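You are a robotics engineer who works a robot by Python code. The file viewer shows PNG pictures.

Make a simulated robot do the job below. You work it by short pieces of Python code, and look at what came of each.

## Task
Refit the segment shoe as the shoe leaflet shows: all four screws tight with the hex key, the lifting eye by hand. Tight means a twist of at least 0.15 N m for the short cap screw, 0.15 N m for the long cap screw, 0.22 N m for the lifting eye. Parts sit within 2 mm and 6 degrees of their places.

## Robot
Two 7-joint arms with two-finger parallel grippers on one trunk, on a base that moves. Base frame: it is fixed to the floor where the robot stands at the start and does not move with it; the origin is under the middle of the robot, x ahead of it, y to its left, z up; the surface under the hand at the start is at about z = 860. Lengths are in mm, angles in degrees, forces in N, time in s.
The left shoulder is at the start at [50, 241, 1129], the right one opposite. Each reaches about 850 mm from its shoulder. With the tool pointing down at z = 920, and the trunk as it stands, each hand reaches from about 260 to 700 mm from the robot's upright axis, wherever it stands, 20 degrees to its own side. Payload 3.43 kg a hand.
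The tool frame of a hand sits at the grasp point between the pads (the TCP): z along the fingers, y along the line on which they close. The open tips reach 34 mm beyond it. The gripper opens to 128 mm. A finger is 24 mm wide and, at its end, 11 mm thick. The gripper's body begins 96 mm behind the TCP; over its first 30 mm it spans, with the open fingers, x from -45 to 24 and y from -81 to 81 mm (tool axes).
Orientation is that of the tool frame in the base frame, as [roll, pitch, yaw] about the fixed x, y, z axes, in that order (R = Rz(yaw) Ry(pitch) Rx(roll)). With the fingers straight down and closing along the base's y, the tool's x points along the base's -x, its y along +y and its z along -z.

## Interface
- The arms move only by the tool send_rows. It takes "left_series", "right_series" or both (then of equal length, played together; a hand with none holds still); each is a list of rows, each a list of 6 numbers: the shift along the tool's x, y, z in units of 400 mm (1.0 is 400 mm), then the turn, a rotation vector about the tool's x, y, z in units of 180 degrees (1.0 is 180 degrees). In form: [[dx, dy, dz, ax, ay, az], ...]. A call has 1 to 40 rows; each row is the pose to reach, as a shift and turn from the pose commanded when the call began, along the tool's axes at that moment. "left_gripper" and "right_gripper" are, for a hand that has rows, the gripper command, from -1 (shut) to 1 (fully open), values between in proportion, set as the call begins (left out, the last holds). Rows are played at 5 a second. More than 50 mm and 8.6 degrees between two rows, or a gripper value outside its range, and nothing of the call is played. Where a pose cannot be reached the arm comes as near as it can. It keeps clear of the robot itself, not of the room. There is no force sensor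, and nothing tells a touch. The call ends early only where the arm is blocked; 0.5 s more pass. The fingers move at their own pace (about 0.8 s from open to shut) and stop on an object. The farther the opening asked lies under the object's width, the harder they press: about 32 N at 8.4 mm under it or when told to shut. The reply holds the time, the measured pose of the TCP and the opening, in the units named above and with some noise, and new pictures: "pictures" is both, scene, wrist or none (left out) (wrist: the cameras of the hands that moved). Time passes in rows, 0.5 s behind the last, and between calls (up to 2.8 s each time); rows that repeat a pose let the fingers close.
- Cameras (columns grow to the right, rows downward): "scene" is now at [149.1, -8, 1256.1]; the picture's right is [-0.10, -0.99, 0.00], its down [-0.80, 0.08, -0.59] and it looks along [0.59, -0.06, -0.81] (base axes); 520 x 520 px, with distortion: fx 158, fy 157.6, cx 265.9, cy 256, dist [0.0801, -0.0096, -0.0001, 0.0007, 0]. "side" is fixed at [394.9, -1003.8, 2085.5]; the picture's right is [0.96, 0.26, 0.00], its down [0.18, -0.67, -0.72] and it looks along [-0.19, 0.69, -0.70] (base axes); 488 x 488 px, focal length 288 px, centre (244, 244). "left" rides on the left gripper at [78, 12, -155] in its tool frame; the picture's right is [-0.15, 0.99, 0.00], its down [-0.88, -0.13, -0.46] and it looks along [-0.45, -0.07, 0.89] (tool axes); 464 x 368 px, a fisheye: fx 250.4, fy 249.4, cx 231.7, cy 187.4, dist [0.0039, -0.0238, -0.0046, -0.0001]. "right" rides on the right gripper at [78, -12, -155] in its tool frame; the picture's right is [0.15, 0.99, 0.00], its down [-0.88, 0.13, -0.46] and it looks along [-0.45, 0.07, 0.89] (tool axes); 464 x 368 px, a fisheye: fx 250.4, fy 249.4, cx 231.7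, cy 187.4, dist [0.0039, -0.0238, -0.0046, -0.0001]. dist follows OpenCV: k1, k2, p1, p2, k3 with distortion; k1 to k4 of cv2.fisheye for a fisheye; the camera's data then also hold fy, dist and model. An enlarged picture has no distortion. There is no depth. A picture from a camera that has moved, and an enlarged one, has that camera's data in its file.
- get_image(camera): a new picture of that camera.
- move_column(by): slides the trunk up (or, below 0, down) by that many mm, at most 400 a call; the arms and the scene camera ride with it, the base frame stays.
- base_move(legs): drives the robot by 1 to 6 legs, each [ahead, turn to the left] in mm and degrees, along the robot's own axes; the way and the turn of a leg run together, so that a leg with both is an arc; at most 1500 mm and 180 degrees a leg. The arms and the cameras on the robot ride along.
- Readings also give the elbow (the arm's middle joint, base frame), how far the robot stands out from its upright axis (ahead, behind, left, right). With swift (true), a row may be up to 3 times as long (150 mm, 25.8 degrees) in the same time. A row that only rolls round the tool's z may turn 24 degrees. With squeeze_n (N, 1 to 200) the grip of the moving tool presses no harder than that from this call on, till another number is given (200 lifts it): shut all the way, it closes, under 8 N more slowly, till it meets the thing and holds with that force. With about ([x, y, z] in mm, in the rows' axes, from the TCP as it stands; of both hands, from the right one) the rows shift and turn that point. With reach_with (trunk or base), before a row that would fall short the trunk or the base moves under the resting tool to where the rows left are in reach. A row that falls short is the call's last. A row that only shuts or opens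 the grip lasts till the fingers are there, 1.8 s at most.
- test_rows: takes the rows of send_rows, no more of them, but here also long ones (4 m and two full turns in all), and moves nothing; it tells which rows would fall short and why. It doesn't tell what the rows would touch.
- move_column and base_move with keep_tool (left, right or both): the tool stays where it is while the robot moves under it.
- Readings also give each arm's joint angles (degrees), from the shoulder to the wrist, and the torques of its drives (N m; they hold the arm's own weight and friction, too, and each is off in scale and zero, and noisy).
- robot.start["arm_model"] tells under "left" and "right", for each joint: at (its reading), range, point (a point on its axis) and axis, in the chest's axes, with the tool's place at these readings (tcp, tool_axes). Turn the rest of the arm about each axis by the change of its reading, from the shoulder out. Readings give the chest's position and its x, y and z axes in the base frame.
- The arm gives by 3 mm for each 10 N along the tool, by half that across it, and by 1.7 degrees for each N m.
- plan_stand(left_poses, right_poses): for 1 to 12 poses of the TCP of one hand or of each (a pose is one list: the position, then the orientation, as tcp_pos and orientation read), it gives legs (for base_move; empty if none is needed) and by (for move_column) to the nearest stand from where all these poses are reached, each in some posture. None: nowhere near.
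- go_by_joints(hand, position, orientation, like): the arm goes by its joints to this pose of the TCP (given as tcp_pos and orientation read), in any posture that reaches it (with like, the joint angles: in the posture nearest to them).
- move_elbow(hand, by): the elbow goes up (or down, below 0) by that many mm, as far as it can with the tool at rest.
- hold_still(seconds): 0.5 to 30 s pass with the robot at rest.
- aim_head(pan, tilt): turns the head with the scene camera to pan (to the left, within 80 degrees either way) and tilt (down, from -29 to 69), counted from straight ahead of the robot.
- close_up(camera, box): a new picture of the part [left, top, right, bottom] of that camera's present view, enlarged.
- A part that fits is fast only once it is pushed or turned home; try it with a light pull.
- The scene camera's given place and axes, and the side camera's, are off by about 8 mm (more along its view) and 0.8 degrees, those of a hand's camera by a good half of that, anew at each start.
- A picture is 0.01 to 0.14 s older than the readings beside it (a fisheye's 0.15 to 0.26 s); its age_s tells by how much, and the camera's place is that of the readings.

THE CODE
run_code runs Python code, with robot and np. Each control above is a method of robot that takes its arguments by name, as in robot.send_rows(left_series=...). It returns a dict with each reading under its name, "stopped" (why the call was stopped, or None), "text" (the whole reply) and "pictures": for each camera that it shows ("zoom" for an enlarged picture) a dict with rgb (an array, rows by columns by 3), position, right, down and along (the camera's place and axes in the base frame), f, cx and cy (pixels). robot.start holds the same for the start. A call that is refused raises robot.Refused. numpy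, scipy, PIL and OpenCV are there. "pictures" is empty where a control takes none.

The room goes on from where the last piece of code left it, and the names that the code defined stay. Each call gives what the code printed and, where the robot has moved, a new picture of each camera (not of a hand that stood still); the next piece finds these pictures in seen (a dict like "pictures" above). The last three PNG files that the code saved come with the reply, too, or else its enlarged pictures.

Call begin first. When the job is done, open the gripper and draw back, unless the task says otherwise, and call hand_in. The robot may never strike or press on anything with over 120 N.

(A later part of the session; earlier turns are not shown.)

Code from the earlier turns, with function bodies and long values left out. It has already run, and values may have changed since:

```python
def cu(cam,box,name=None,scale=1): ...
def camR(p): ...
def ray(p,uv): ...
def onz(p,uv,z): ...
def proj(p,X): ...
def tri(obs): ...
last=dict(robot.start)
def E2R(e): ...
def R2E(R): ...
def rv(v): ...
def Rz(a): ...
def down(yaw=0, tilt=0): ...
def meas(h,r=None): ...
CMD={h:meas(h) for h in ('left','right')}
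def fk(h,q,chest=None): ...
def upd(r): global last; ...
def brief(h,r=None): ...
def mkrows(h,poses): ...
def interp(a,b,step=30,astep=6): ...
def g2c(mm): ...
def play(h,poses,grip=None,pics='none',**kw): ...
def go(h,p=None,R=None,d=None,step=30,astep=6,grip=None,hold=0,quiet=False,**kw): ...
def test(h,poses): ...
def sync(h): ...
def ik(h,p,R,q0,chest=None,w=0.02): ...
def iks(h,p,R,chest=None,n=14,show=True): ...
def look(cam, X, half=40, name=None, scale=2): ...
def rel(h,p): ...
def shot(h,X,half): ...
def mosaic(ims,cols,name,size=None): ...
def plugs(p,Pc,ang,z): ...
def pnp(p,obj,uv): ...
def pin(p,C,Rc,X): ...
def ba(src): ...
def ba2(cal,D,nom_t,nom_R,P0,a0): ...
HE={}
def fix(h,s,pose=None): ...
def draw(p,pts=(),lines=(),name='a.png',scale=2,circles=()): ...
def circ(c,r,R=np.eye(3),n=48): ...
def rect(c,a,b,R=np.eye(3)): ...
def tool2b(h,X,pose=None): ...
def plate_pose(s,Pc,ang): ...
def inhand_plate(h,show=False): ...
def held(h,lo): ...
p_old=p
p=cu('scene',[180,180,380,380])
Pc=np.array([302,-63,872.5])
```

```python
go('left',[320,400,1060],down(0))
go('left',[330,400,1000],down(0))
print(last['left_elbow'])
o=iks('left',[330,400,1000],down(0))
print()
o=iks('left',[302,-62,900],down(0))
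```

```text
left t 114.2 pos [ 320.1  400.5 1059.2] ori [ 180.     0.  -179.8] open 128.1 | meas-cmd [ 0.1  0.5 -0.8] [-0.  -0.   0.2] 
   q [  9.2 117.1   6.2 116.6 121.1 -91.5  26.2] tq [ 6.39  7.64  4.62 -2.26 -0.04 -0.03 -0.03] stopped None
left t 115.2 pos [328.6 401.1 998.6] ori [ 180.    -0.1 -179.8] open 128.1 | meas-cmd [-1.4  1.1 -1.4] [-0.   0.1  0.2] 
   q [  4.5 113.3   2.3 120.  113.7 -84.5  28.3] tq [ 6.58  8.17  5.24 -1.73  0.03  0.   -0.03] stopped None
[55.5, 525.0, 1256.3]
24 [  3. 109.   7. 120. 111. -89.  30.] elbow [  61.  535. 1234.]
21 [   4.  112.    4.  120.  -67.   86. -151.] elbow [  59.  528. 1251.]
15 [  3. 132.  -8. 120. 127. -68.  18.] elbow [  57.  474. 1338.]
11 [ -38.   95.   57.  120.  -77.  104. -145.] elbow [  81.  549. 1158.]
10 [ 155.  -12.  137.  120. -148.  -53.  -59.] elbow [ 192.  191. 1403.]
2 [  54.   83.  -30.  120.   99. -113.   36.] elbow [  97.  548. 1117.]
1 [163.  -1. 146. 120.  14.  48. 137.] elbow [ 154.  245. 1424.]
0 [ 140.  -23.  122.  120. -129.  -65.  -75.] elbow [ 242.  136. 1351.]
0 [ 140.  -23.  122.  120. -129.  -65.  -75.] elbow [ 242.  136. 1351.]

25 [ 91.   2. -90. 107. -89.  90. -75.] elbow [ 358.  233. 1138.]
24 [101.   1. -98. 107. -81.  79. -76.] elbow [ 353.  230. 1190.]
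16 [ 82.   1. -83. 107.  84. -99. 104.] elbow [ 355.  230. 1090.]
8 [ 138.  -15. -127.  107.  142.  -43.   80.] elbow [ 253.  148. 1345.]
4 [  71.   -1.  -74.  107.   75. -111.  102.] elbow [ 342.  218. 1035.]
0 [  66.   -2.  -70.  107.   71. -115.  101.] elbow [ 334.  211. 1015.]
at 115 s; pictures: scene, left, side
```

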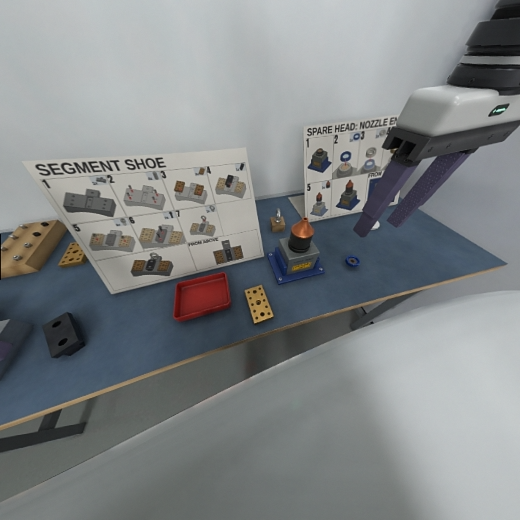

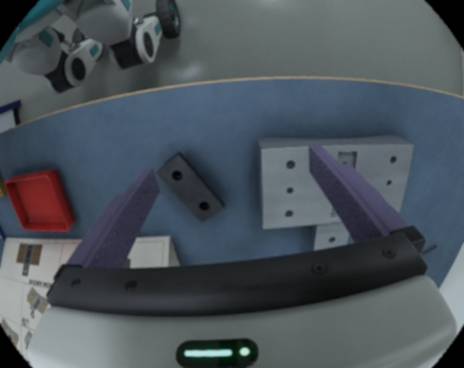

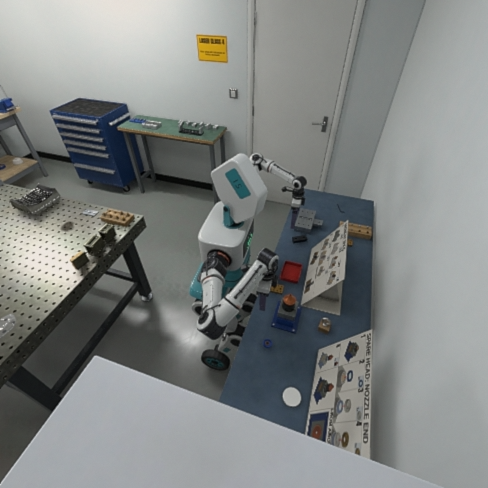

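```python
go('left',[290,580,1000],down(0)); print(last['left_elbow'],last['chest position'])
r=upd(robot.move_elbow(hand='left',by=-(last['left_elbow'][2]-last['chest position'][2]-5))); brief('left'); print(last['left_elbow'])
test('left',[(np.array([310,400,990.]),down(0)),(np.array([310,250,980.]),down(0)),(np.array([310,100,970.]),down(0)),(np.array([302,-62,960.]),down(0)),(np.array([302,-62,894.]),down(0))])
```

```text
left t 117.0 pos [ 289.9  580.5 1000.6] ori [-179.9    0.1  179.8] open 128.1 | meas-cmd [-0.1  0.5  0.6] [-0.1 -0.1 -0.2] 
   q [ 33.2 115.4 -35.5  98.2 111.  -87.4  -7.3] tq [ 3.9   9.12  5.92 -1.54 -0.05 -0.16 -0.03] stopped None
[-7.7, 527.5, 1238.7] [-1.3, 0.1, 1131.5]
left t 118.9 pos [288.8 579.3 999.1] ori [-180.     0.1  179.8] open 128.1 | meas-cmd [-1.2 -0.7 -0.9] [-0.  -0.1 -0.2] 
   q [  80.   101.6  -62.5   98.3   94.7 -107.2   -2.6] tq [ 4.14  2.28  5.99 -0.5   0.02 -0.13 -0.08] stopped None
[4.5, 550.4, 1141.7]
every row is in reach
at 119 s; pictures: scene, left, side
```

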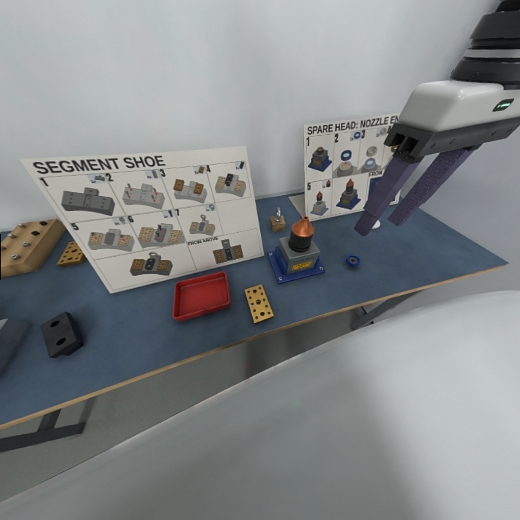

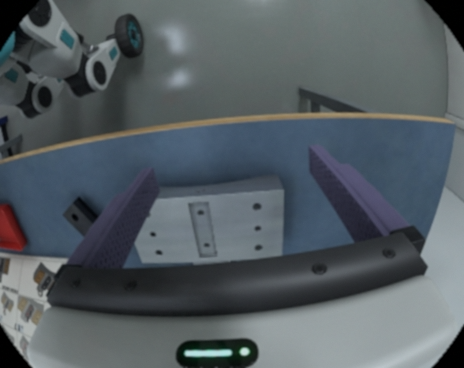

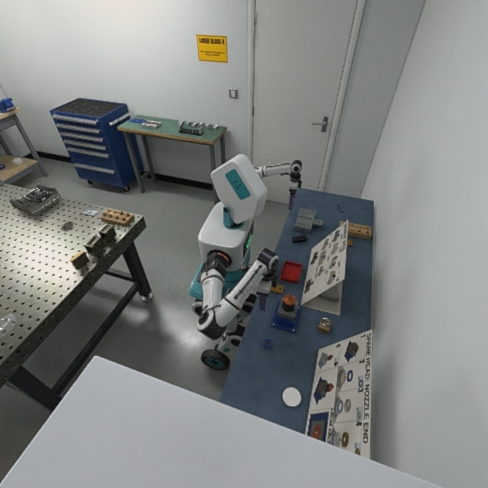

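```python
go('left',[310,400,990],grip=70);go('left',[310,250,980]);go('left',[310,100,970]);go('left',[302,-62,960],hold=2)
views=[((0,0,85),0,0,0),((0,0,60),-45,0,0),((0,0,60),-90,0,0),((0,0,60),45,0,0),((0,0,60),0,0,0),((50,20,85),0,0,0),((20,0,150),0,0,0),((20,10,150),-70,0,0),((0,10,75),0,15,0),((20,0,75),0,-12,0),((10,10,75),0,0,15),((10,20,75),0,0,-12),((0,0,60),0,0,0)]
poses=[(Pc+np.array(d),down(y,t)@rv([rx,0,0])) for d,y,t,rx in views]
rr=robot.test_rows(left_series=mkrows('left',poses)); print(rr['text'])
for P,R in poses: print((P-236*R[:,2]).round(0),end=' ')
```

```text
left t 120.8 pos [309.2 402.  988.5] ori [-179.9   -0.1  179.8] open 69.7 | meas-cmd [-0.8  2.  -1.5] [-0.1  0.1 -0.2] 
   q [  78.1   89.9  -57.9  124.   101.6 -106.8   35.4] tq [ 5.8   2.65  4.98 -1.03  0.2  -0.01 -0.16] stopped None
left t 122.5 pos [309.2 250.9 978.9] ori [-180.    -0.1  179.8] open 69.7 | meas-cmd [-0.8  0.9 -1.1] [ 0.   0.1 -0.2] 
   q [  84.6   64.5  -64.4  134.   103.1 -106.5   70.5] tq [ 8.78  1.4   4.82 -0.64  0.14  0.02 -0.15] stopped None
left t 124.1 pos [307.1 101.9 971. ] ori [-180.    -0.1  179.8] open 69.7 | meas-cmd [-2.9  1.9  1. ] [ 0.   0.1 -0.2] 
   q [ 93.9  33.4 -77.6 127.5 101.8 -99.5  95. ] tq [11.21  1.17  5.29 -0.9  -0.04  0.01 -0.17] stopped None
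left t 125.8 pos [299.2 -61.  960.8] ori [-179.9   -0.1  179.8] open 69.7 | meas-cmd [-2.8  1.   0.8] [-0.1  0.1 -0.2] 
   q [ 94.7   1.7 -82.7 106.1  96.7 -95.8 104.7] tq [12.02  1.4   6.08 -0.31 -0.02  0.05 -0.11] stopped None
every row is in reach
[ 302.  -63. 1194.] [ 302.  -63. 1168.] [ 302.  -63. 1168.] [ 302.  -63. 1168.] [ 302.  -63. 1168.] [ 352.  -43. 1194.] [ 322.  -63. 1258.] [ 322.  -53. 1258.] [ 363.  -53. 1175.] [ 273.  -63. 1178.] [ 312.    8. 1175.] [ 312.  -92. 1178.] [ 302.  -63. 1168.]
at 126 s; pictures: scene, left, side
```

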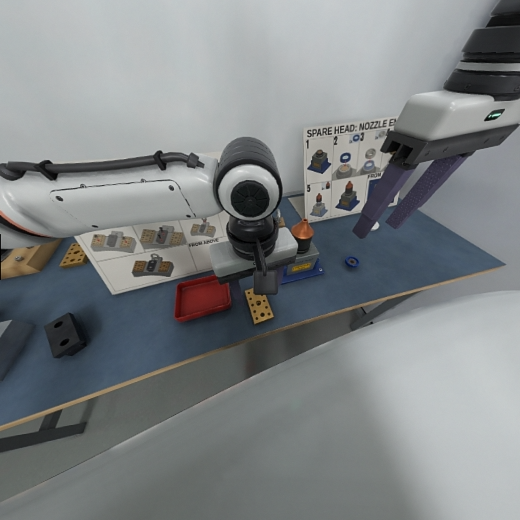

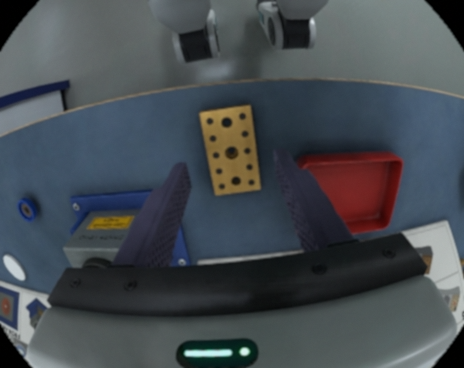

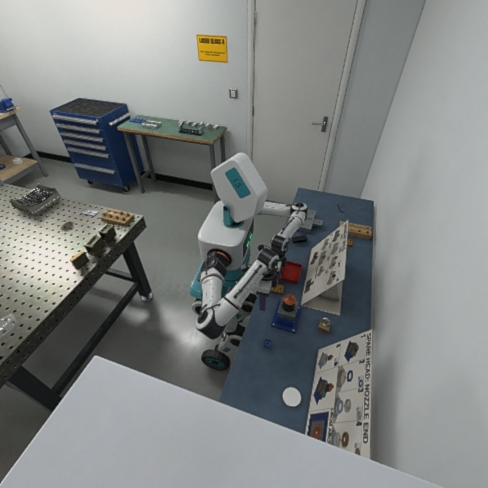

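```python
calL=[]
for P,R in poses:
    r=go('left',P,R,hold=3,quiet=True)
    if r['stopped']: break
    s=shot('left',Pc,68); calL.append(s)
    print(s['tcp'][0]-s['cmd'][0],*rel('left',s),s['q'])
mosaic(calL,5,'a.png',220)
DL=[plugs(s,Pc,0,872.5) for s in calL]; print([len(d) for d in DL])
```

```text
[-3.1  0.  -0.7] [  78.91   11.98 -155.11] [-20.03 -23.1   96.48] [ 94.5   1.6 -82.9 106.   96.4 -95.6 104.6]
[-1.4  0.2 -1.3] [  78.91   11.39 -156.12] [-20.05 -23.19  96.36] [ 90.6   1.7 -84.5 106.8  92.  -95.   59.9]
[-1.3  0.5 -1.3] [  78.51   11.   -155.94] [-20.08 -23.31  96.35] [ 91.1   1.7 -84.9 106.6  92.5 -94.7  14.8]
[-1.4 -0.2 -1. ] [  77.95   12.02 -156.02] [-19.98 -23.26  96.39] [ 91.4   1.6 -86.1 106.5  92.5 -93.5 149.7]
[-1.7  0.6 -0.9] [  78.05   11.76 -156.14] [-19.93 -23.44  96.29] [ 90.3   1.8 -85.1 106.9  91.6 -94.4 105. ]
[-0.9  0.3  0.9] [  77.55   10.36 -155.64] [-19.96 -23.44  96.21] [ 92.3   6.  -82.4 100.9  93.7 -97.2  95.1]
[-1.5 -0.4  0.1] [  78.85   10.76 -155.14] [-19.92 -23.29  96.24] [102.3   1.7 -79.3  99.3 103.9 -98.6  99.7]
[-2.  -1.   0.4] [  78.06   10.57 -153.56] [-20.07 -23.09  96.5 ] [  99.9    3.2  -77.7  101.3  102.3 -100.4   29.8]
[-0.7  0.7 -1.9] [  79.03   11.64 -156.17] [-19.99 -23.25  96.33] [ 94.4   4.8 -87.9  97.9 109.6 -91.   93.5]
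[-0.7 -0.1  0.2] [  78.91   11.37 -155.06] [-20.05 -23.28  96.48] [103.5   0.4 -92.4 110.7  90.4 -87.4 110.1]
[-3.   0.3 -0.7] [  76.27   12.25 -155.55] [-19.87 -23.44  96.5 ] [ 95.5  15.6 -87.6 116.8  93.6 -76.3 101.5]
[-1.7  0.4 -0.1] [  76.36   12.05 -155.12] [-20.05 -23.32  96.21] [102.5  -3.2 -92.9  99.2 103.9 -96.4 101.5]
[-1.3  1.1 -1.1] [  78.2    12.13 -155.12] [-20.01 -23.21  96.31] [ 98.5   2.  -92.2 107.   97.6 -85.6 104.4]
[10, 9, 9, 9, 10, 10, 10, 10, 10, 10, 10, 8, 10]
at 154 s; pictures: scene, left, side, a.png
```

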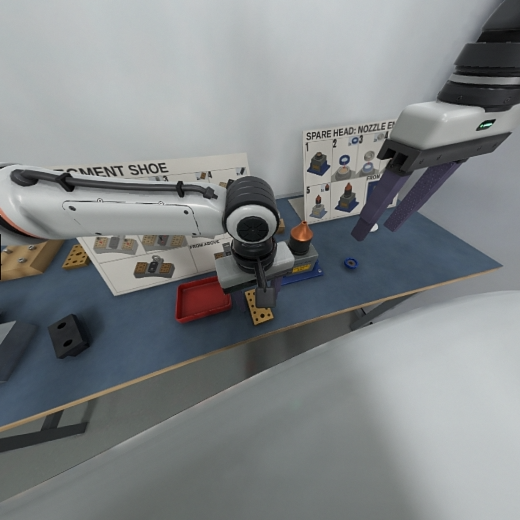

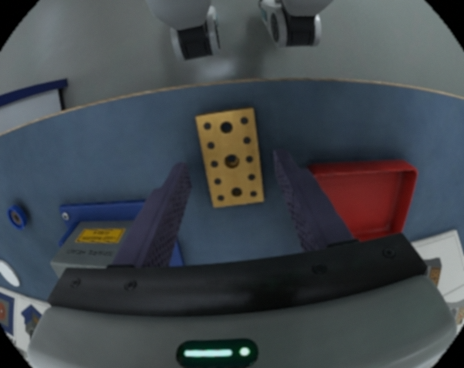

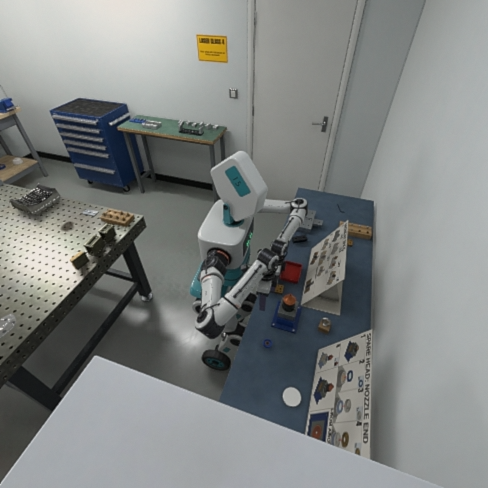

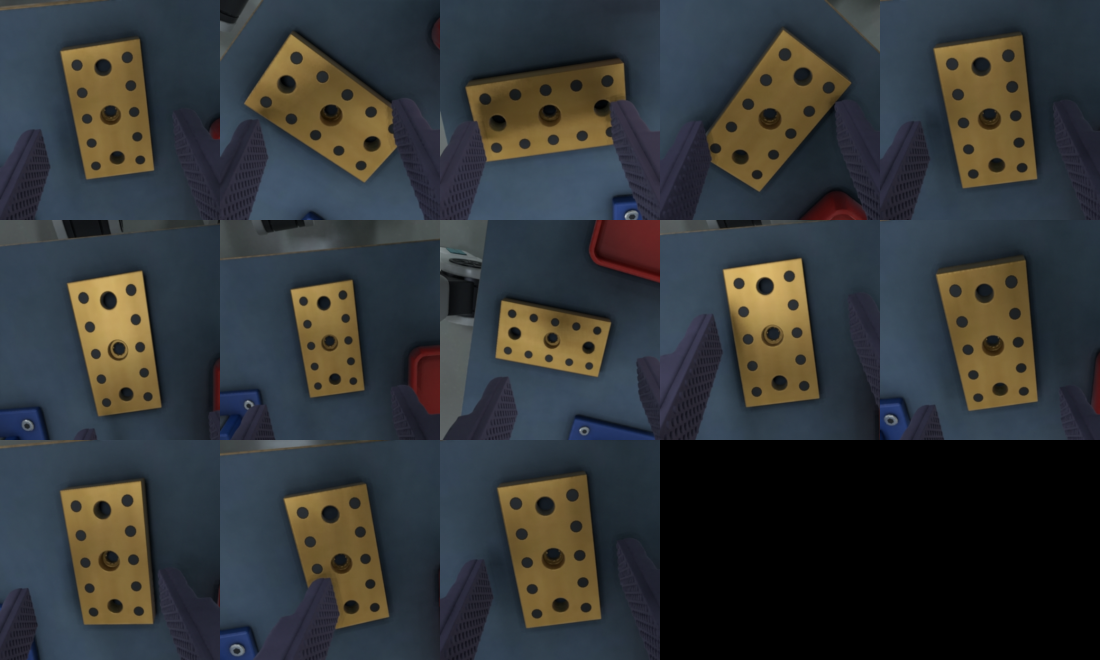

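```python
t,Rr,x=ba2(calL,DL,[78,11.6,-155.4],rv([-20,-23.27,96.35]),Pc,0); HE['left']=(t,Rr)
for s in calL: _=plate_pose(fix('left',s),x[:3],x[3])
xp=plate_pose(fix('left',calL[-1]),x[:3],x[3])
go('left',[xp[0],xp[1],915],down(xp[3]),hold=3,step=10)
s=fix('left',shot('left',tool2b('left',[0,0,36]),68))
xp=plate_pose(s,xp[:3],xp[3])
w=last['left_opening']/2
L=[tool2b('left',[[12,sg*w,0],[12,sg*w,34],[-12,sg*w,34],[-12,sg*w,0]]) for sg in (1,-1)]+[rect(xp[:3],46,25,Rz(xp[3]))]
_=draw(s,lines=L)
```

```text
[  78.95   11.07 -152.47   -0.05    0.39   -1.18  304.15  -62.73  872.96    1.26   -0.01    0.06] 1.244724532754935
10 plate [305.2  -62.73 871.83   1.4   -0.3   -0.16] rms 0.0324534899009761
9 plate [304.04 -62.19 872.67   1.41  -0.31   0.35] rms 0.07140416366063472
9 plate [304.24 -63.03 872.44   1.37  -0.07   0.65] rms 0.13694590250056243
9 plate [303.94 -62.29 872.44   1.47  -0.25  -0.2 ] rms 0.033389167143935174
10 plate [304.05 -63.17 872.48   1.18  -0.23   0.05] rms 0.04890004153477162
10 plate [303.7  -62.62 870.84   1.18  -0.25   0.03] rms 0.028359366637951935
10 plate [304.5  -62.3  872.07   1.13  -0.37   0.2 ] rms 0.03129446021966354
10 plate [303.66 -62.69 872.48   1.56  -0.4    0.41] rms 0.06039110952913995
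10 plate [304.47 -62.66 873.65   1.17  -0.21   0.26] rms 0.06365709211509404
10 plate [304.51 -63.06 872.17   1.    -0.74   0.18] rms 0.03554743629239485
10 plate [303.89 -63.33 871.93   1.19  -0.29   0.06] rms 0.033274572439063066
8 plate [304.85 -62.76 871.41   1.04  -0.62  -0.11] rms 0.03603920620532691
10 plate [304.56 -62.94 873.51   1.12  -0.21  -0.02] rms 0.044293690179450854
10 plate [304.56 -62.94 873.51   1.12  -0.21  -0.02] rms 0.044293690179450854
left t 154.7 pos [301.9 -63.1 913.8] ori [-180.    -0.1 -179.2] open 69.7 | meas-cmd [-2.66 -0.16 -1.2 ] [-0.    0.1  -0.32] 
   q [ 96.9   2.  -94.1 106.6  95.6 -84.4 104.8] tq [12.83  1.7   5.97 -0.44  0.11 -0.07 -0.1 ] stopped None
10 plate [304.11 -63.56 872.75   1.46  -0.37  -0.09] rms 0.04362536273813321
at 155 s; pictures: scene, left, side, a.png
```

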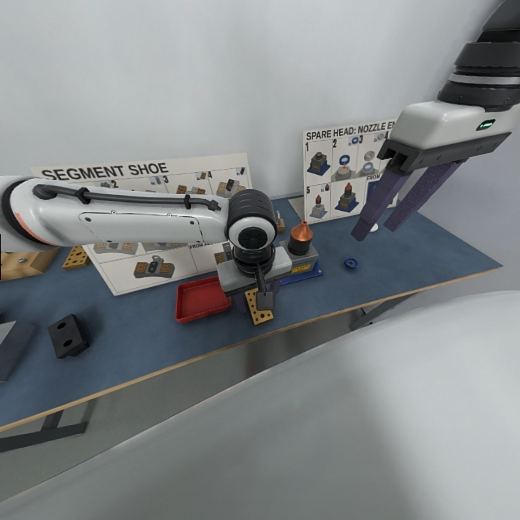

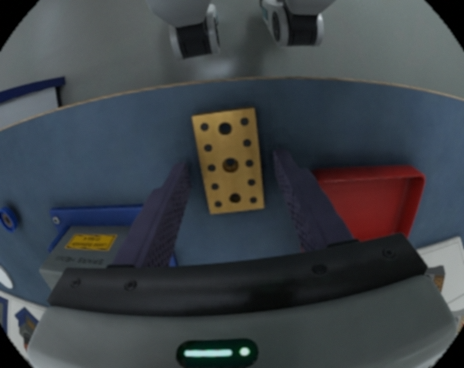

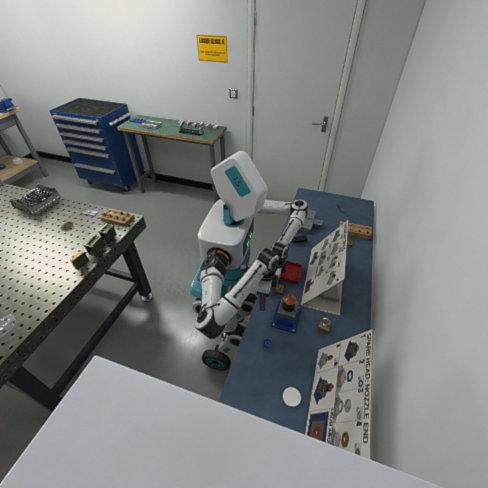

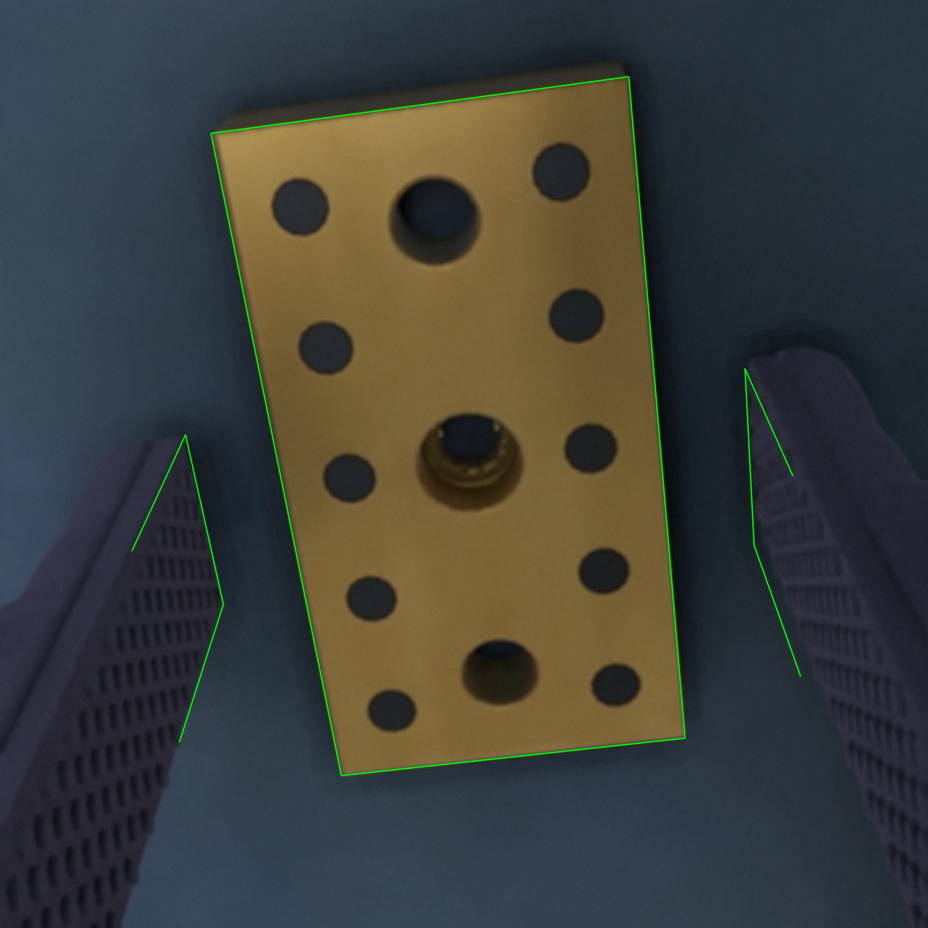

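```python
go('left',[xp[0],xp[1],xp[2]+21.7],down(xp[3]),step=6,hold=2)
go('left',grip=0,hold=5);held('left',45)
go('left',d=[0,0,8],step=4,hold=2);inhand_plate('left')
go('left',[320,-55,935],down(0),step=12);held('left',45)
go('left',[350,100,935],step=20);held('left',45)
go('left',[380,240,945],step=20);held('left',45)
go('left',[430,390,955],step=20);held('left',45)
go('left',[530,410,955],step=20,hold=2);held('left',45)
s=fix('left',shot('left',tool2b('left',[0,0,60]),150)); _=draw(s,lines=[rect([530,410,859],46,25)])
```

```text
left t 156.0 pos [303.  -62.5 893.5] ori [-179.9    0.  -178.7] open 69.7 | meas-cmd [-1.11  1.06 -0.95] [-0.1  -0.   -0.16] 
   q [ 94.9   1.5 -96.2 106.3  93.1 -82.8 105.5] tq [12.04  1.36  5.28 -0.11  0.07  0.14 -0.08] stopped None
left t 157.8 pos [303.  -62.6 893.5] ori [ 179.9    0.1 -178.8] open 49.5 | meas-cmd [-1.11  0.96 -0.95] [ 0.1  -0.1  -0.26] 
   q [ 95.    1.4 -96.2 106.3  93.  -82.8 105.4] tq [11.5   0.99  5.   -0.22  0.17  0.04 -0.11] stopped None
left t 159.0 pos [302.6 -61.4 902. ] ori [ 179.9    0.1 -178.8] open 49.5 | meas-cmd [-1.51  2.16 -0.45] [ 0.1  -0.1  -0.26] 
   q [ 95.6   1.7 -95.3 106.7  93.8 -83.5 105.6] tq [13.3   1.14  7.27 -0.71  0.04  0.   -0.13] stopped None
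10 plate [303.23 -63.3  880.64   2.03  -0.39   0.04] rms 0.10260655590087471
  in tool [ 0.87  0.29 21.81] dyaw 0.5717584259563109 open 49.5
left t 160.4 pos [317.6 -54.3 934.5] ori [179.8   0.  179.7] open 49.5 | meas-cmd [-2.4  0.7 -0.5] [ 0.2 -0.  -0.3] 
   q [ 98.    3.9 -91.7 105.2  97.5 -86.8 100.4] tq [14.41  1.2   7.27 -0.71  0.03 -0.05 -0.05] stopped None
left t 162.5 pos [348.6 100.  933.6] ori [179.8   0.  179.7] open 49.5 | meas-cmd [-1.4  0.  -1.4] [ 0.2 -0.  -0.3] 
   q [ 98.2  33.8 -92.9 121.1  96.8 -88.   86.6] tq [14.53  0.47  6.78 -0.55  0.08 -0.08 -0.05] stopped None
left t 164.7 pos [379.7 241.2 945.8] ori [179.8   0.  179.7] open 49.5 | meas-cmd [-0.3  1.2  0.8] [ 0.2 -0.  -0.3] 
   q [ 99.4  58.8 -92.6 121.1  97.  -92.2  61.9] tq [13.13 -0.33  6.65 -0.54  0.06 -0.12 -0.03] stopped None
left t 167.3 pos [430.9 390.7 956.7] ori [179.9   0.  179.7] open 49.5 | meas-cmd [0.9 0.7 1.7] [ 0.1 -0.  -0.3] 
   q [ 98.7  70.8 -91.4 102.3  94.2 -96.1  31.2] tq [13.03 -0.92  7.59 -0.19  0.1  -0.11 -0.06] stopped None
left t 169.1 pos [529.2 410.  954.3] ori [179.9   0.  179.7] open 49.5 | meas-cmd [-0.8  0.  -0.7] [ 0.1 -0.  -0.3] 
   q [ 97.1  55.2 -92.3  73.8  92.9 -94.6  18.1] tq [17.08  0.04  7.18 -0.18  0.06  0.   -0.07] stopped None
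at 169 s; pictures: scene, left, side, a.png
```

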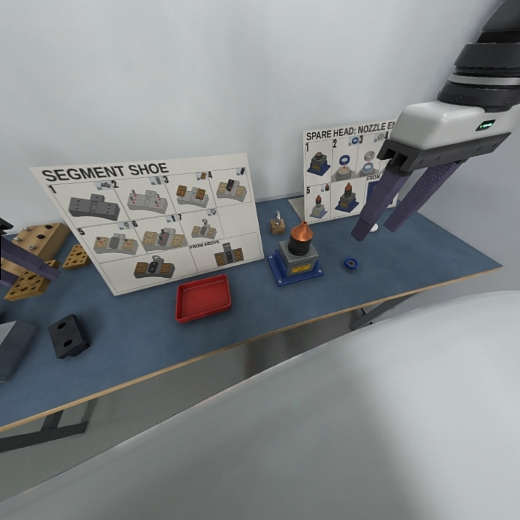

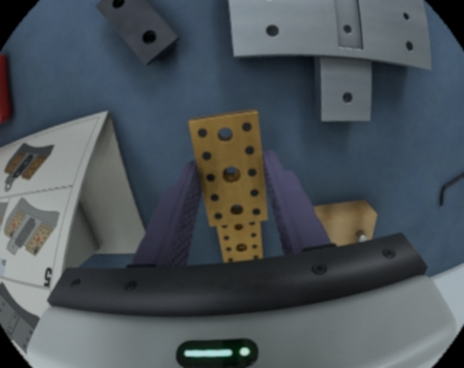

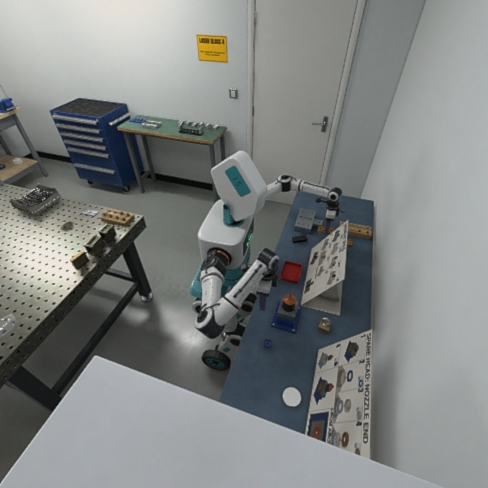

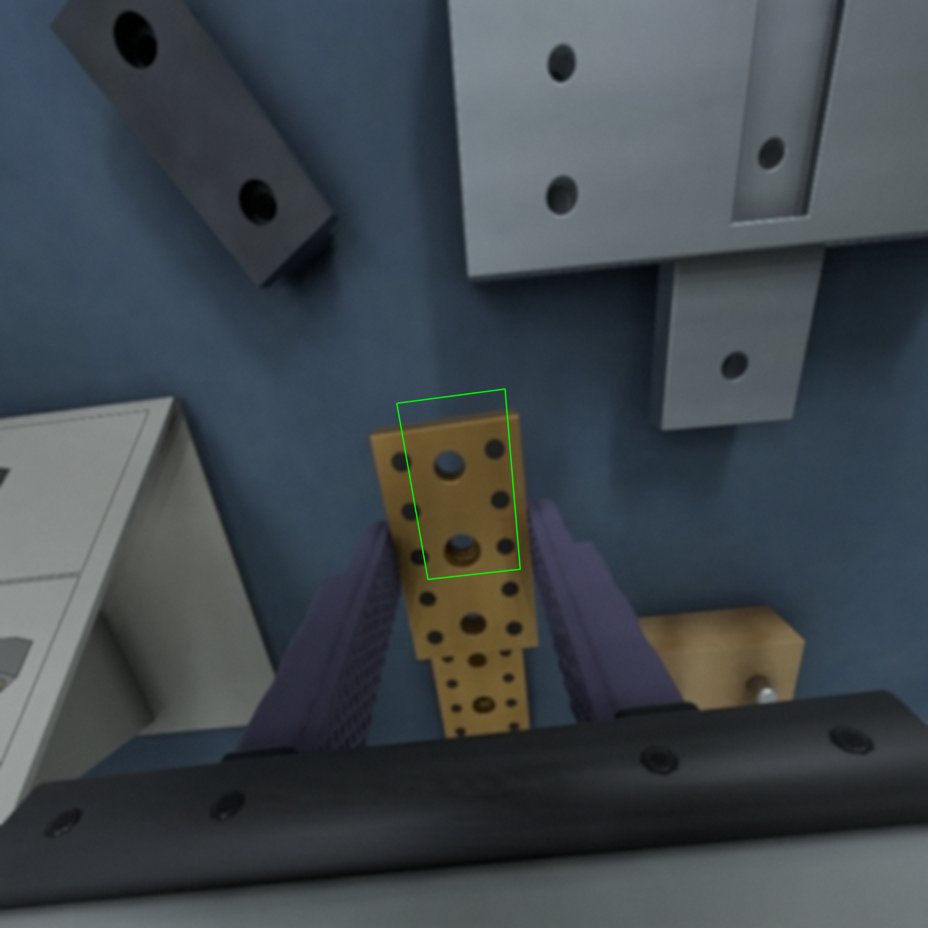

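```python
go('left',[535,410,900],step=10)
go('left',[535,410,894.8],step=2,hold=2)
go('left',grip=68,hold=4)
go('left',d=[0,0,70],step=20)
go('left',[600,500,990],down(0,-25),grip=128,hold=3)
sA=fix('left',shot('left',[740,540,890],80)); _=draw(sA)
fA=fix('left',dict(robot.get_image(camera='left')['pictures']['left'],cmd=CMD['left'])); _=draw(fA,name='b.png')
```

```text
left t 170.6 pos [534.3 409.8 901.8] ori [179.9   0.  179.7] open 49.5 | meas-cmd [-0.7 -0.2  1.8] [ 0.1 -0.  -0.3] 
   q [ 92.6  54.5 -95.1  72.7  92.3 -87.7  17.6] tq [16.65  0.81  7.23 -0.37  0.06 -0.08 -0.16] stopped None
left t 171.6 pos [534.4 410.  894.2] ori [179.9   0.  179.7] open 49.5 | meas-cmd [-0.6  0.  -0.6] [ 0.1 -0.  -0.3] 
   q [ 92.   54.4 -95.1  72.6  92.1 -87.1  17.6] tq [17.08  0.58  7.07 -0.22  0.08 -0.12 -0.09] stopped None
left t 173.2 pos [534.  410.2 894.3] ori [179.9   0.  179.7] open 68.1 | meas-cmd [-1.   0.2 -0.5] [ 0.1 -0.  -0.3] 
   q [ 91.9  54.4 -95.1  72.5  92.1 -87.1  17.5] tq [14.22  0.33  5.72 -0.14  0.07 -0.1  -0.1 ] stopped None
left t 174.9 pos [533.2 409.1 964. ] ori [179.9   0.  179.7] open 68.1 | meas-cmd [-1.8 -0.9 -0.8] [ 0.1 -0.  -0.3] 
   q [ 99.1  54.  -93.5  71.8  93.9 -95.4  17.4] tq [13.94 -0.75  5.58 -0.31  0.06 -0.06 -0.09] stopped None
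left t 176.6 pos [599.8 499.7 989.1] ori [179.9  25.3 179.8] open 127.8 | meas-cmd [-0.2 -0.3 -0.9] [ 0.09 -0.3  -0.16] 
   q [ 96.2  63.6 -87.7  69.6  87.2 -73.2   5.9] tq [13.29 -0.51  5.87 -0.02  0.01  0.41 -0.11] stopped None
at 177 s; pictures: scene, left, side, a.png, b.png
```

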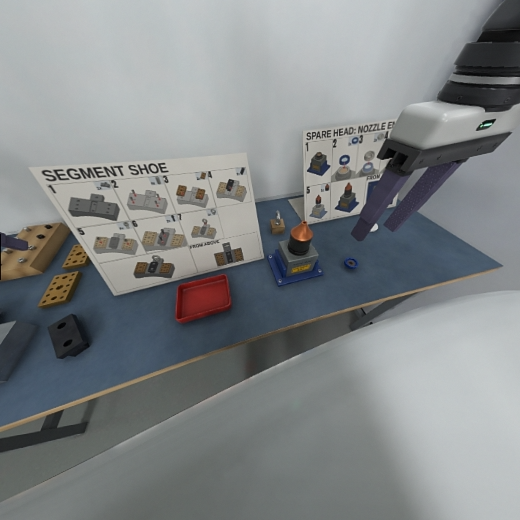

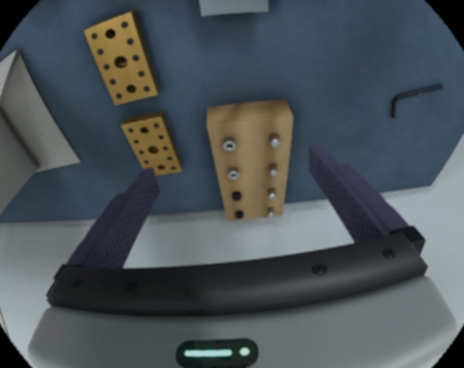

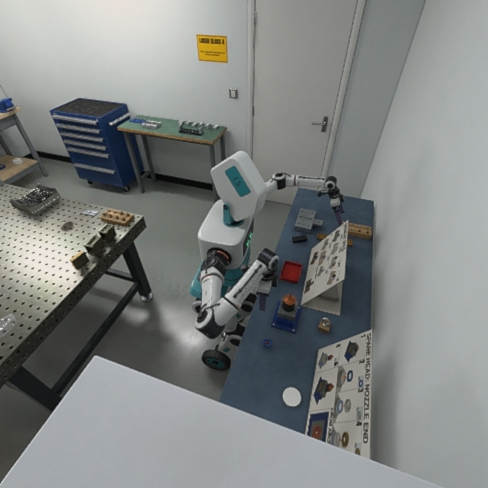

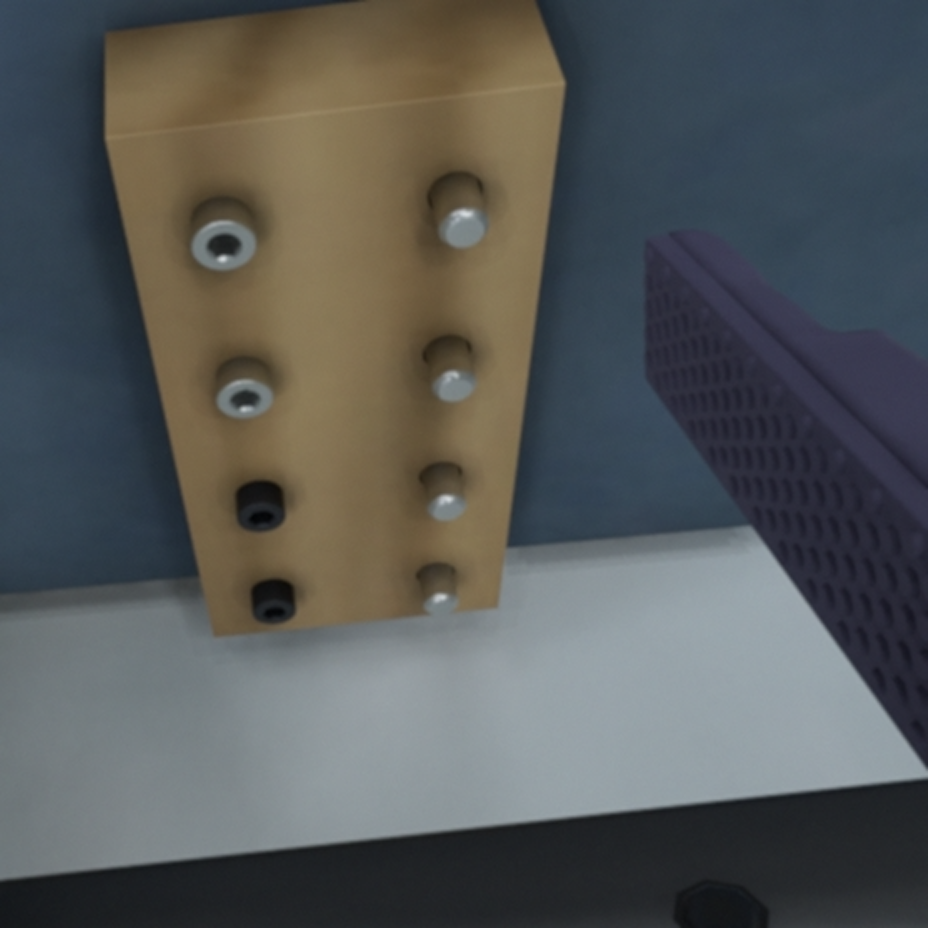

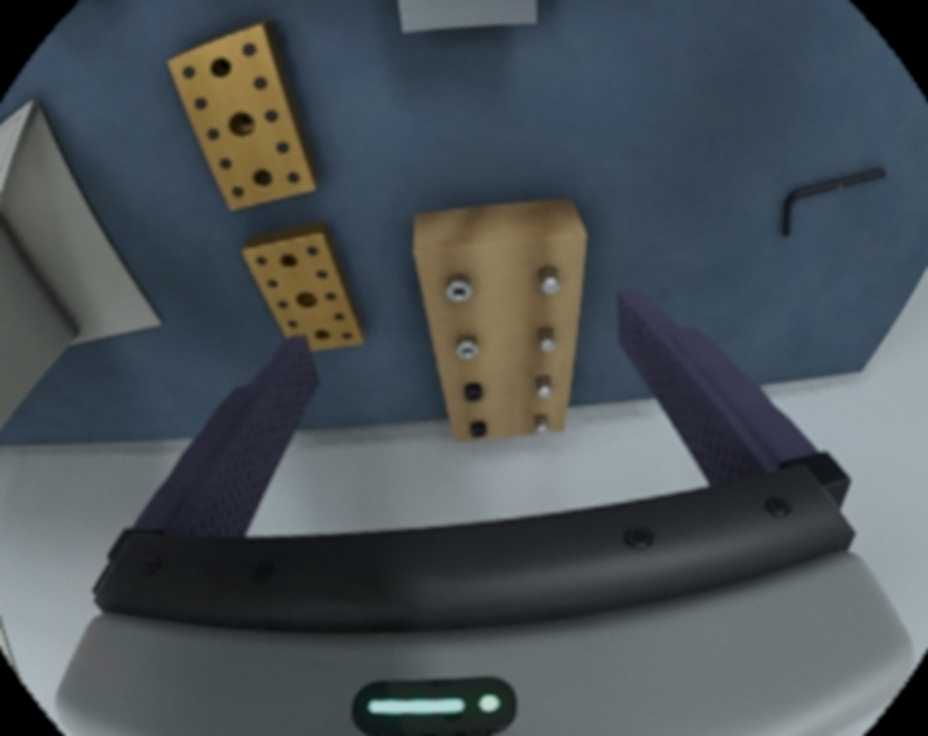

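```python
go('left',[640,560,1010],down(-25,-25),hold=3)
sB=fix('left',shot('left',[740,540,890],80)); _=draw(sB)
fB=fix('left',dict(robot.get_image(camera='left')['pictures']['left'],cmd=CMD['left'])); _=draw(fB,name='b.png')
for uv in [(0,594),(200,577),(510,547),(750,525)]: print('bench back edge',onz(sA,np.array(uv)/2,859))
for uv in [(863,371),(884,173),(792,197),(786,234),(160,325),(35,101)]: print(uv,onz(fA,np.array(uv)/2,860))
```

```text
left t 178.2 pos [ 634.8  552.3 1007.1] ori [180.   25.2 157.2] open 127.8 | meas-cmd [-5.2 -7.7 -2.9] [-0.08 -0.18  2.2 ] 
   q [100.   40.8 -92.1  12.4 107.  -82.5 -51.5] tq [15.55 -1.21  2.03  0.16  0.63  0.16 -0.15] stopped None
bench back edge [824.65 401.   859.  ]
bench back edge [827.07 469.18 859.  ]
bench back edge [828.56 573.37 859.  ]
bench back edge [830.43 652.48 859.  ]
(863, 371) [833.2  909.91 860.  ]
(884, 173) [591.94 797.18 860.  ]
(792, 197) [618.6  714.51 860.  ]
(786, 234) [649.27 719.69 860.  ]
(160, 325) [665.84 276.06 860.  ]
(35, 101) [471.83 278.83 860.  ]
at 178 s; pictures: scene, left, side, a.png, b.png
```

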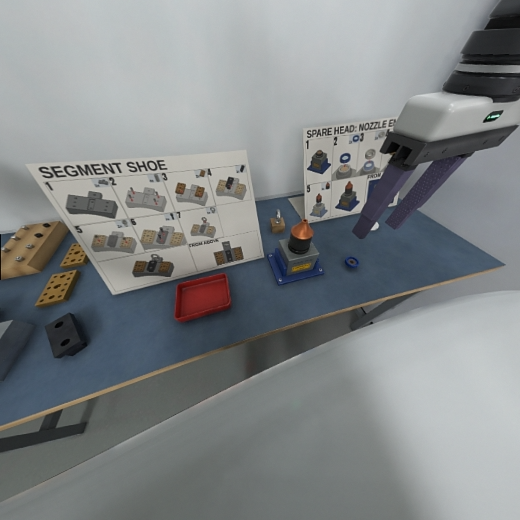

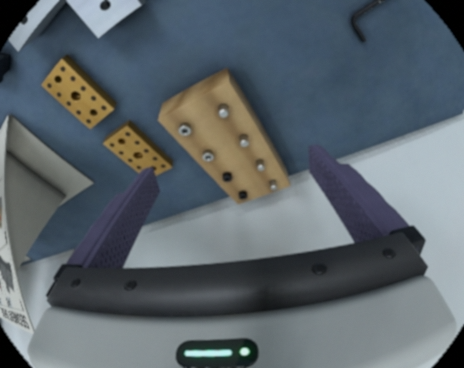

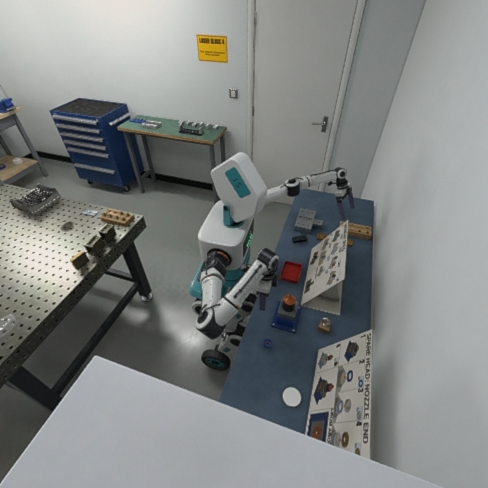

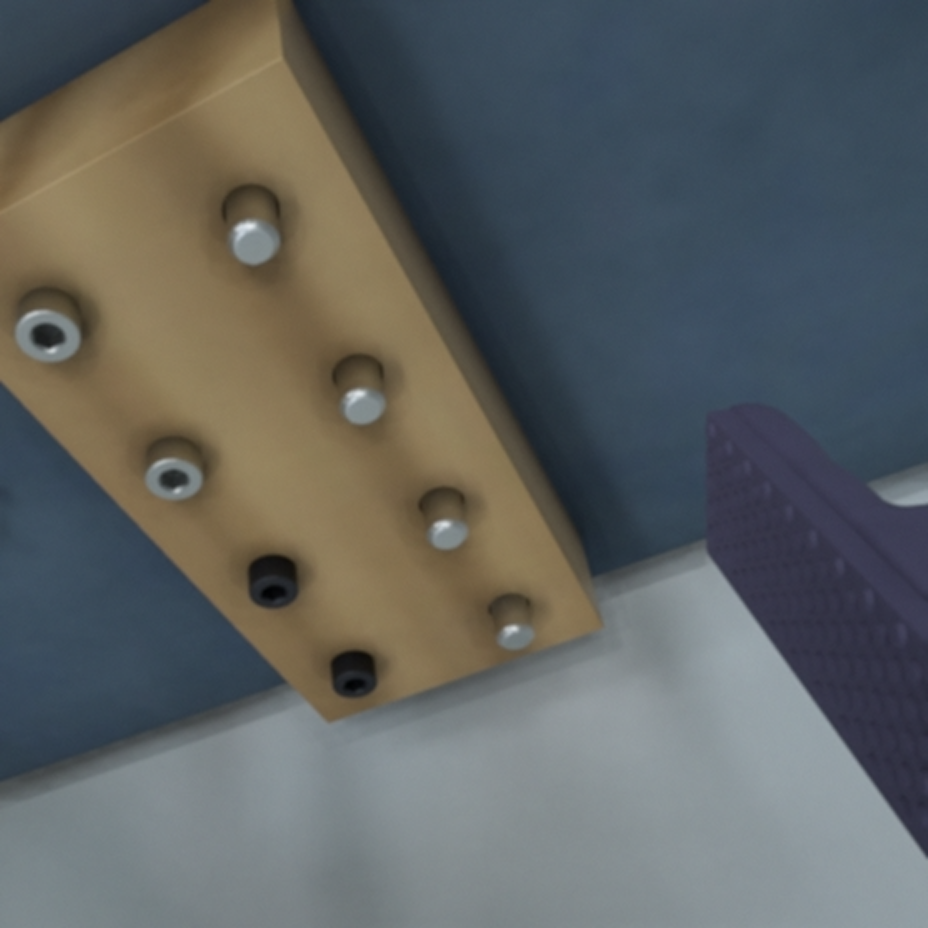

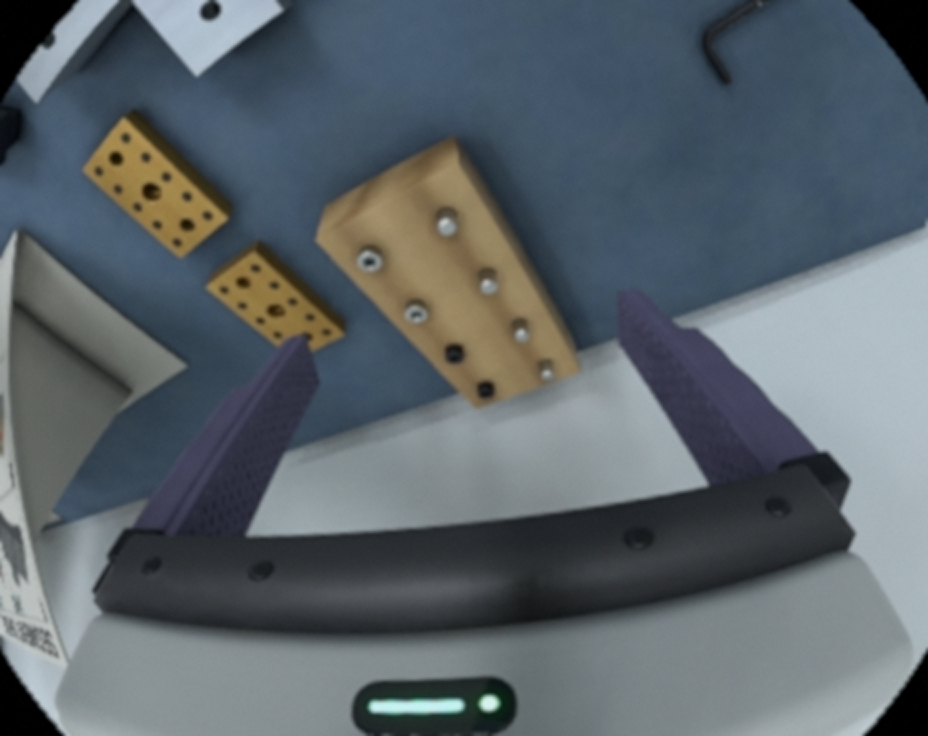

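```python
print(last['text'])
sB=fix('left',sB,meas('left'))
A=[(462,228),(454,385),(446,505),(441,601),(224,245),(244,398),(261,515),(273,611),(107,137),(565,82),(498,607),(214,636)]
B=[(254,243),(363,406),(447,533),(514,634),(48,334),(174,479),(273,592),(353,683),None,(282,58),(604,626),(330,722)]
for a,b in zip(A,B):
    if b: X,e=tri([(sA,np.array(a)/2),(sB,np.array(b)/2)]); print(X,np.round(e,1).ravel(), onz(sA,np.array(a)/2,905))
go('left',[500,480,1020],down(0,-10),hold=2)
```

```text
t: 178.2
left_tcp_pos: [634.8, 552.3, 1007.1]
left_orientation: [180.0, 25.2, 157.2]
left_opening: 127.8
left_joint angles: [100.0, 40.8, -92.1, 12.4, 107.0, -82.5, -51.5]
left_joint torques: [15.55, -1.21, 2.03, 0.16, 0.63, 0.16, -0.15]
left_elbow: [291.8, 428.0, 1182.0]
left hand out of reach, approached as far as the arm can: row 5 (row 5: the arm is stretched; short by 10.0 mm and 2.0 degrees)
right_tcp_pos: [290.4, -299.8, 1100.4]
right_orientation: [179.8, 0.0, 180.0]
right_opening: 65.6
right_joint angles: [122.9, 71.6, -82.3, 124.5, 123.2, -114.4, 61.2]
right_joint torques: [5.35, -4.18, 4.29, -2.81, -0.11, 0.07, -0.02]
right_elbow: [149.0, -529.8, 1201.1]
left joints allow a turn about the tool's z of: [120.0, -220.0]
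trunk travel left (down, up): [-311.0, 90.0]
robot x, y, heading: [-3.3, -0.1, 0.1]
stands out: [689.0, 280.0, 647.0, 592.0]
chest position: [-1.2, -0.2, 1136.5]
chest axes: [[1.0, 0.0033, 0.0003], [-0.0033, 1.0, -0.0002], [-0.0003, 0.0002, 1.0]]
head pan, tilt: [-20.1, 50.1]
[642.24 545.64 903.6 ] [-0.2  0.6 -0.  -0.7] [640.65 545.46 905.  ]
[689.19 544.88 904.34] [-0.2  0.5  0.  -0.6] [688.04 544.83 905.  ]
[736.07 543.74 904.45] [-0.2  0.6  0.  -0.7] [734.77 543.73 905.  ]
[781.38 542.89 905.46] [-0.1  0.4  0.  -0.5] [781.7  543.02 905.  ]
[640.4  498.21 901.86] [ 0.  -0.1  0.   0.1] [637.59 498.4  905.  ]
[688.11 496.97 901.95] [-0.1  0.4  0.  -0.4] [684.34 497.27 905.  ]
[734.47 496.25 902.58] [-0.2  0.7  0.  -0.7] [730.46 496.59 905.  ]
[780.77 495.18 903.23] [-0.   0.1  0.  -0.1] [777.77 495.34 905.  ]
[618.36 565.97 893.23] [-0.5  1.1 -0.  -1.4] [608.89 562.89 905.  ]
[805.34 561.93 895.18] [-0.1  0.3  0.  -0.3] [788.25 559.45 905.  ]
[805.48 475.27 895.01] [-0.   0.1  0.  -0.1] [788.3  477.09 905.  ]
left t 180.2 pos [ 497.7  467.8 1017.4] ori [ 180.    10.  -177.5] open 127.8 | meas-cmd [ -2.3 -12.2  -2.6] [-0.   0.   2.5] 
   q [106.7  69.1 -92.2  84.5  91.5 -94.3  17.7] tq [11.08 -2.13  6.2  -0.51  0.11  0.02 -0.16] stopped None
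at 180 s; pictures: scene, left, side
```

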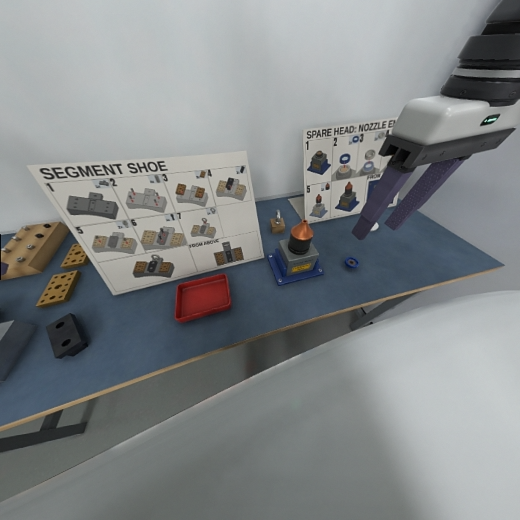

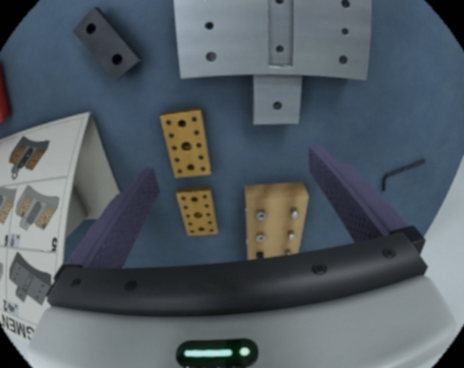

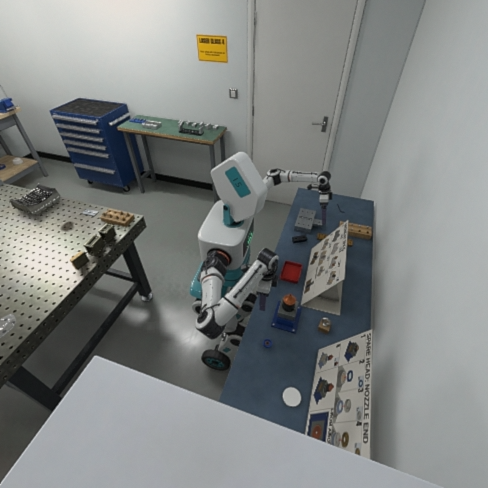

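```python
def play(h,poses,grip=None,pics='none',**kw):
    r=None
    for i in range(0,len(poses),40):
        ch=poses[i:i+40]
        a={h+'_series':mkrows(h,ch)}
        if grip is not None and i==0: a[h+'_gripper']=g2c(grip)
        r=upd(robot.send_rows(**a,**kw))
        if r['stopped'] or 'out of reach' in r['text'] or 'short by' in r['text']:
            print('STOPPED',r['stopped'],'\n',r['text']); CMD[h]=meas(h); raise Exception('move did not finish')
        CMD[h]=ch[-1]
    return r
sync('left')
go('left',[380,330,1040],down(0)); go('left',[330,170,1060],down(0))
print(last['left_elbow'],last['right_elbow'],last['stands out'])
r=upd(robot.base_move(legs=[[-130,0],[0,87.6],[727,0]])); print(r['text']); sync('left');sync('right')
```

```text
left t 182.1 pos [ 381.7  327.7 1040.9] ori [ 179.9    0.1 -179.9] open 127.8 | meas-cmd [ 1.7 -2.3  0.9] [ 0.1 -0.1  0.1] 
   q [ 111.1   68.5  -88.4  113.   105.8 -106.3   46.7] tq [ 9.56 -1.8   5.14 -1.33  0.21 -0.12 -0.15] stopped None
left t 183.8 pos [ 328.1  170.7 1059.2] ori [ 179.9    0.1 -179.9] open 127.8 | meas-cmd [-1.9  0.7 -0.8] [ 0.1 -0.1  0.1] 
   q [114.8  46.8 -85.1 122.4 117.  -99.8  78.5] tq [10.26 -0.11  5.   -2.21  0.1   0.05 -0.16] stopped None
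[253.7, 452.8, 1236.7] [147.3, -529.1, 1205.1] [375.0, 280.0, 514.0, 593.0]
t: 192.2
left_tcp_pos: [-255.5, 1072.9, 1059.2]
left_orientation: [-180.0, -0.2, -92.5]
left_opening: 127.8
left_joint angles: [114.7, 46.9, -85.1, 122.3, 117.0, -99.8, 78.3]
left_joint torques: [10.9, -0.36, 4.81, -1.84, 0.12, -0.08, -0.09]
left_elbow: [-544.2, 1010.0, 1235.5]
right_tcp_pos: [212.2, 1012.9, 1100.1]
right_orientation: [179.6, -0.3, -92.4]
right_opening: 65.6
right_joint angles: [122.5, 71.9, -82.5, 125.0, 122.8, -114.0, 61.2]
right_joint torques: [5.95, -4.6, 4.52, -3.04, 0.01, -0.03, 0.0]
right_elbow: [435.2, 858.0, 1205.0]
trunk travel left (down, up): [-311.0, 90.0]
robot x, y, heading: [-101.3, 737.3, 87.6]
stands out: [377.0, 280.0, 515.0, 593.0]
chest position: [-100.8, 733.8, 1139.2]
chest axes: [[0.0418, 0.9991, -0.001], [-0.9991, 0.0418, 0.0], [0.0, 0.001, 1.0]]
head pan, tilt: [-20.1, 50.1]
at 192 s; pictures: scene, right, left, side
```

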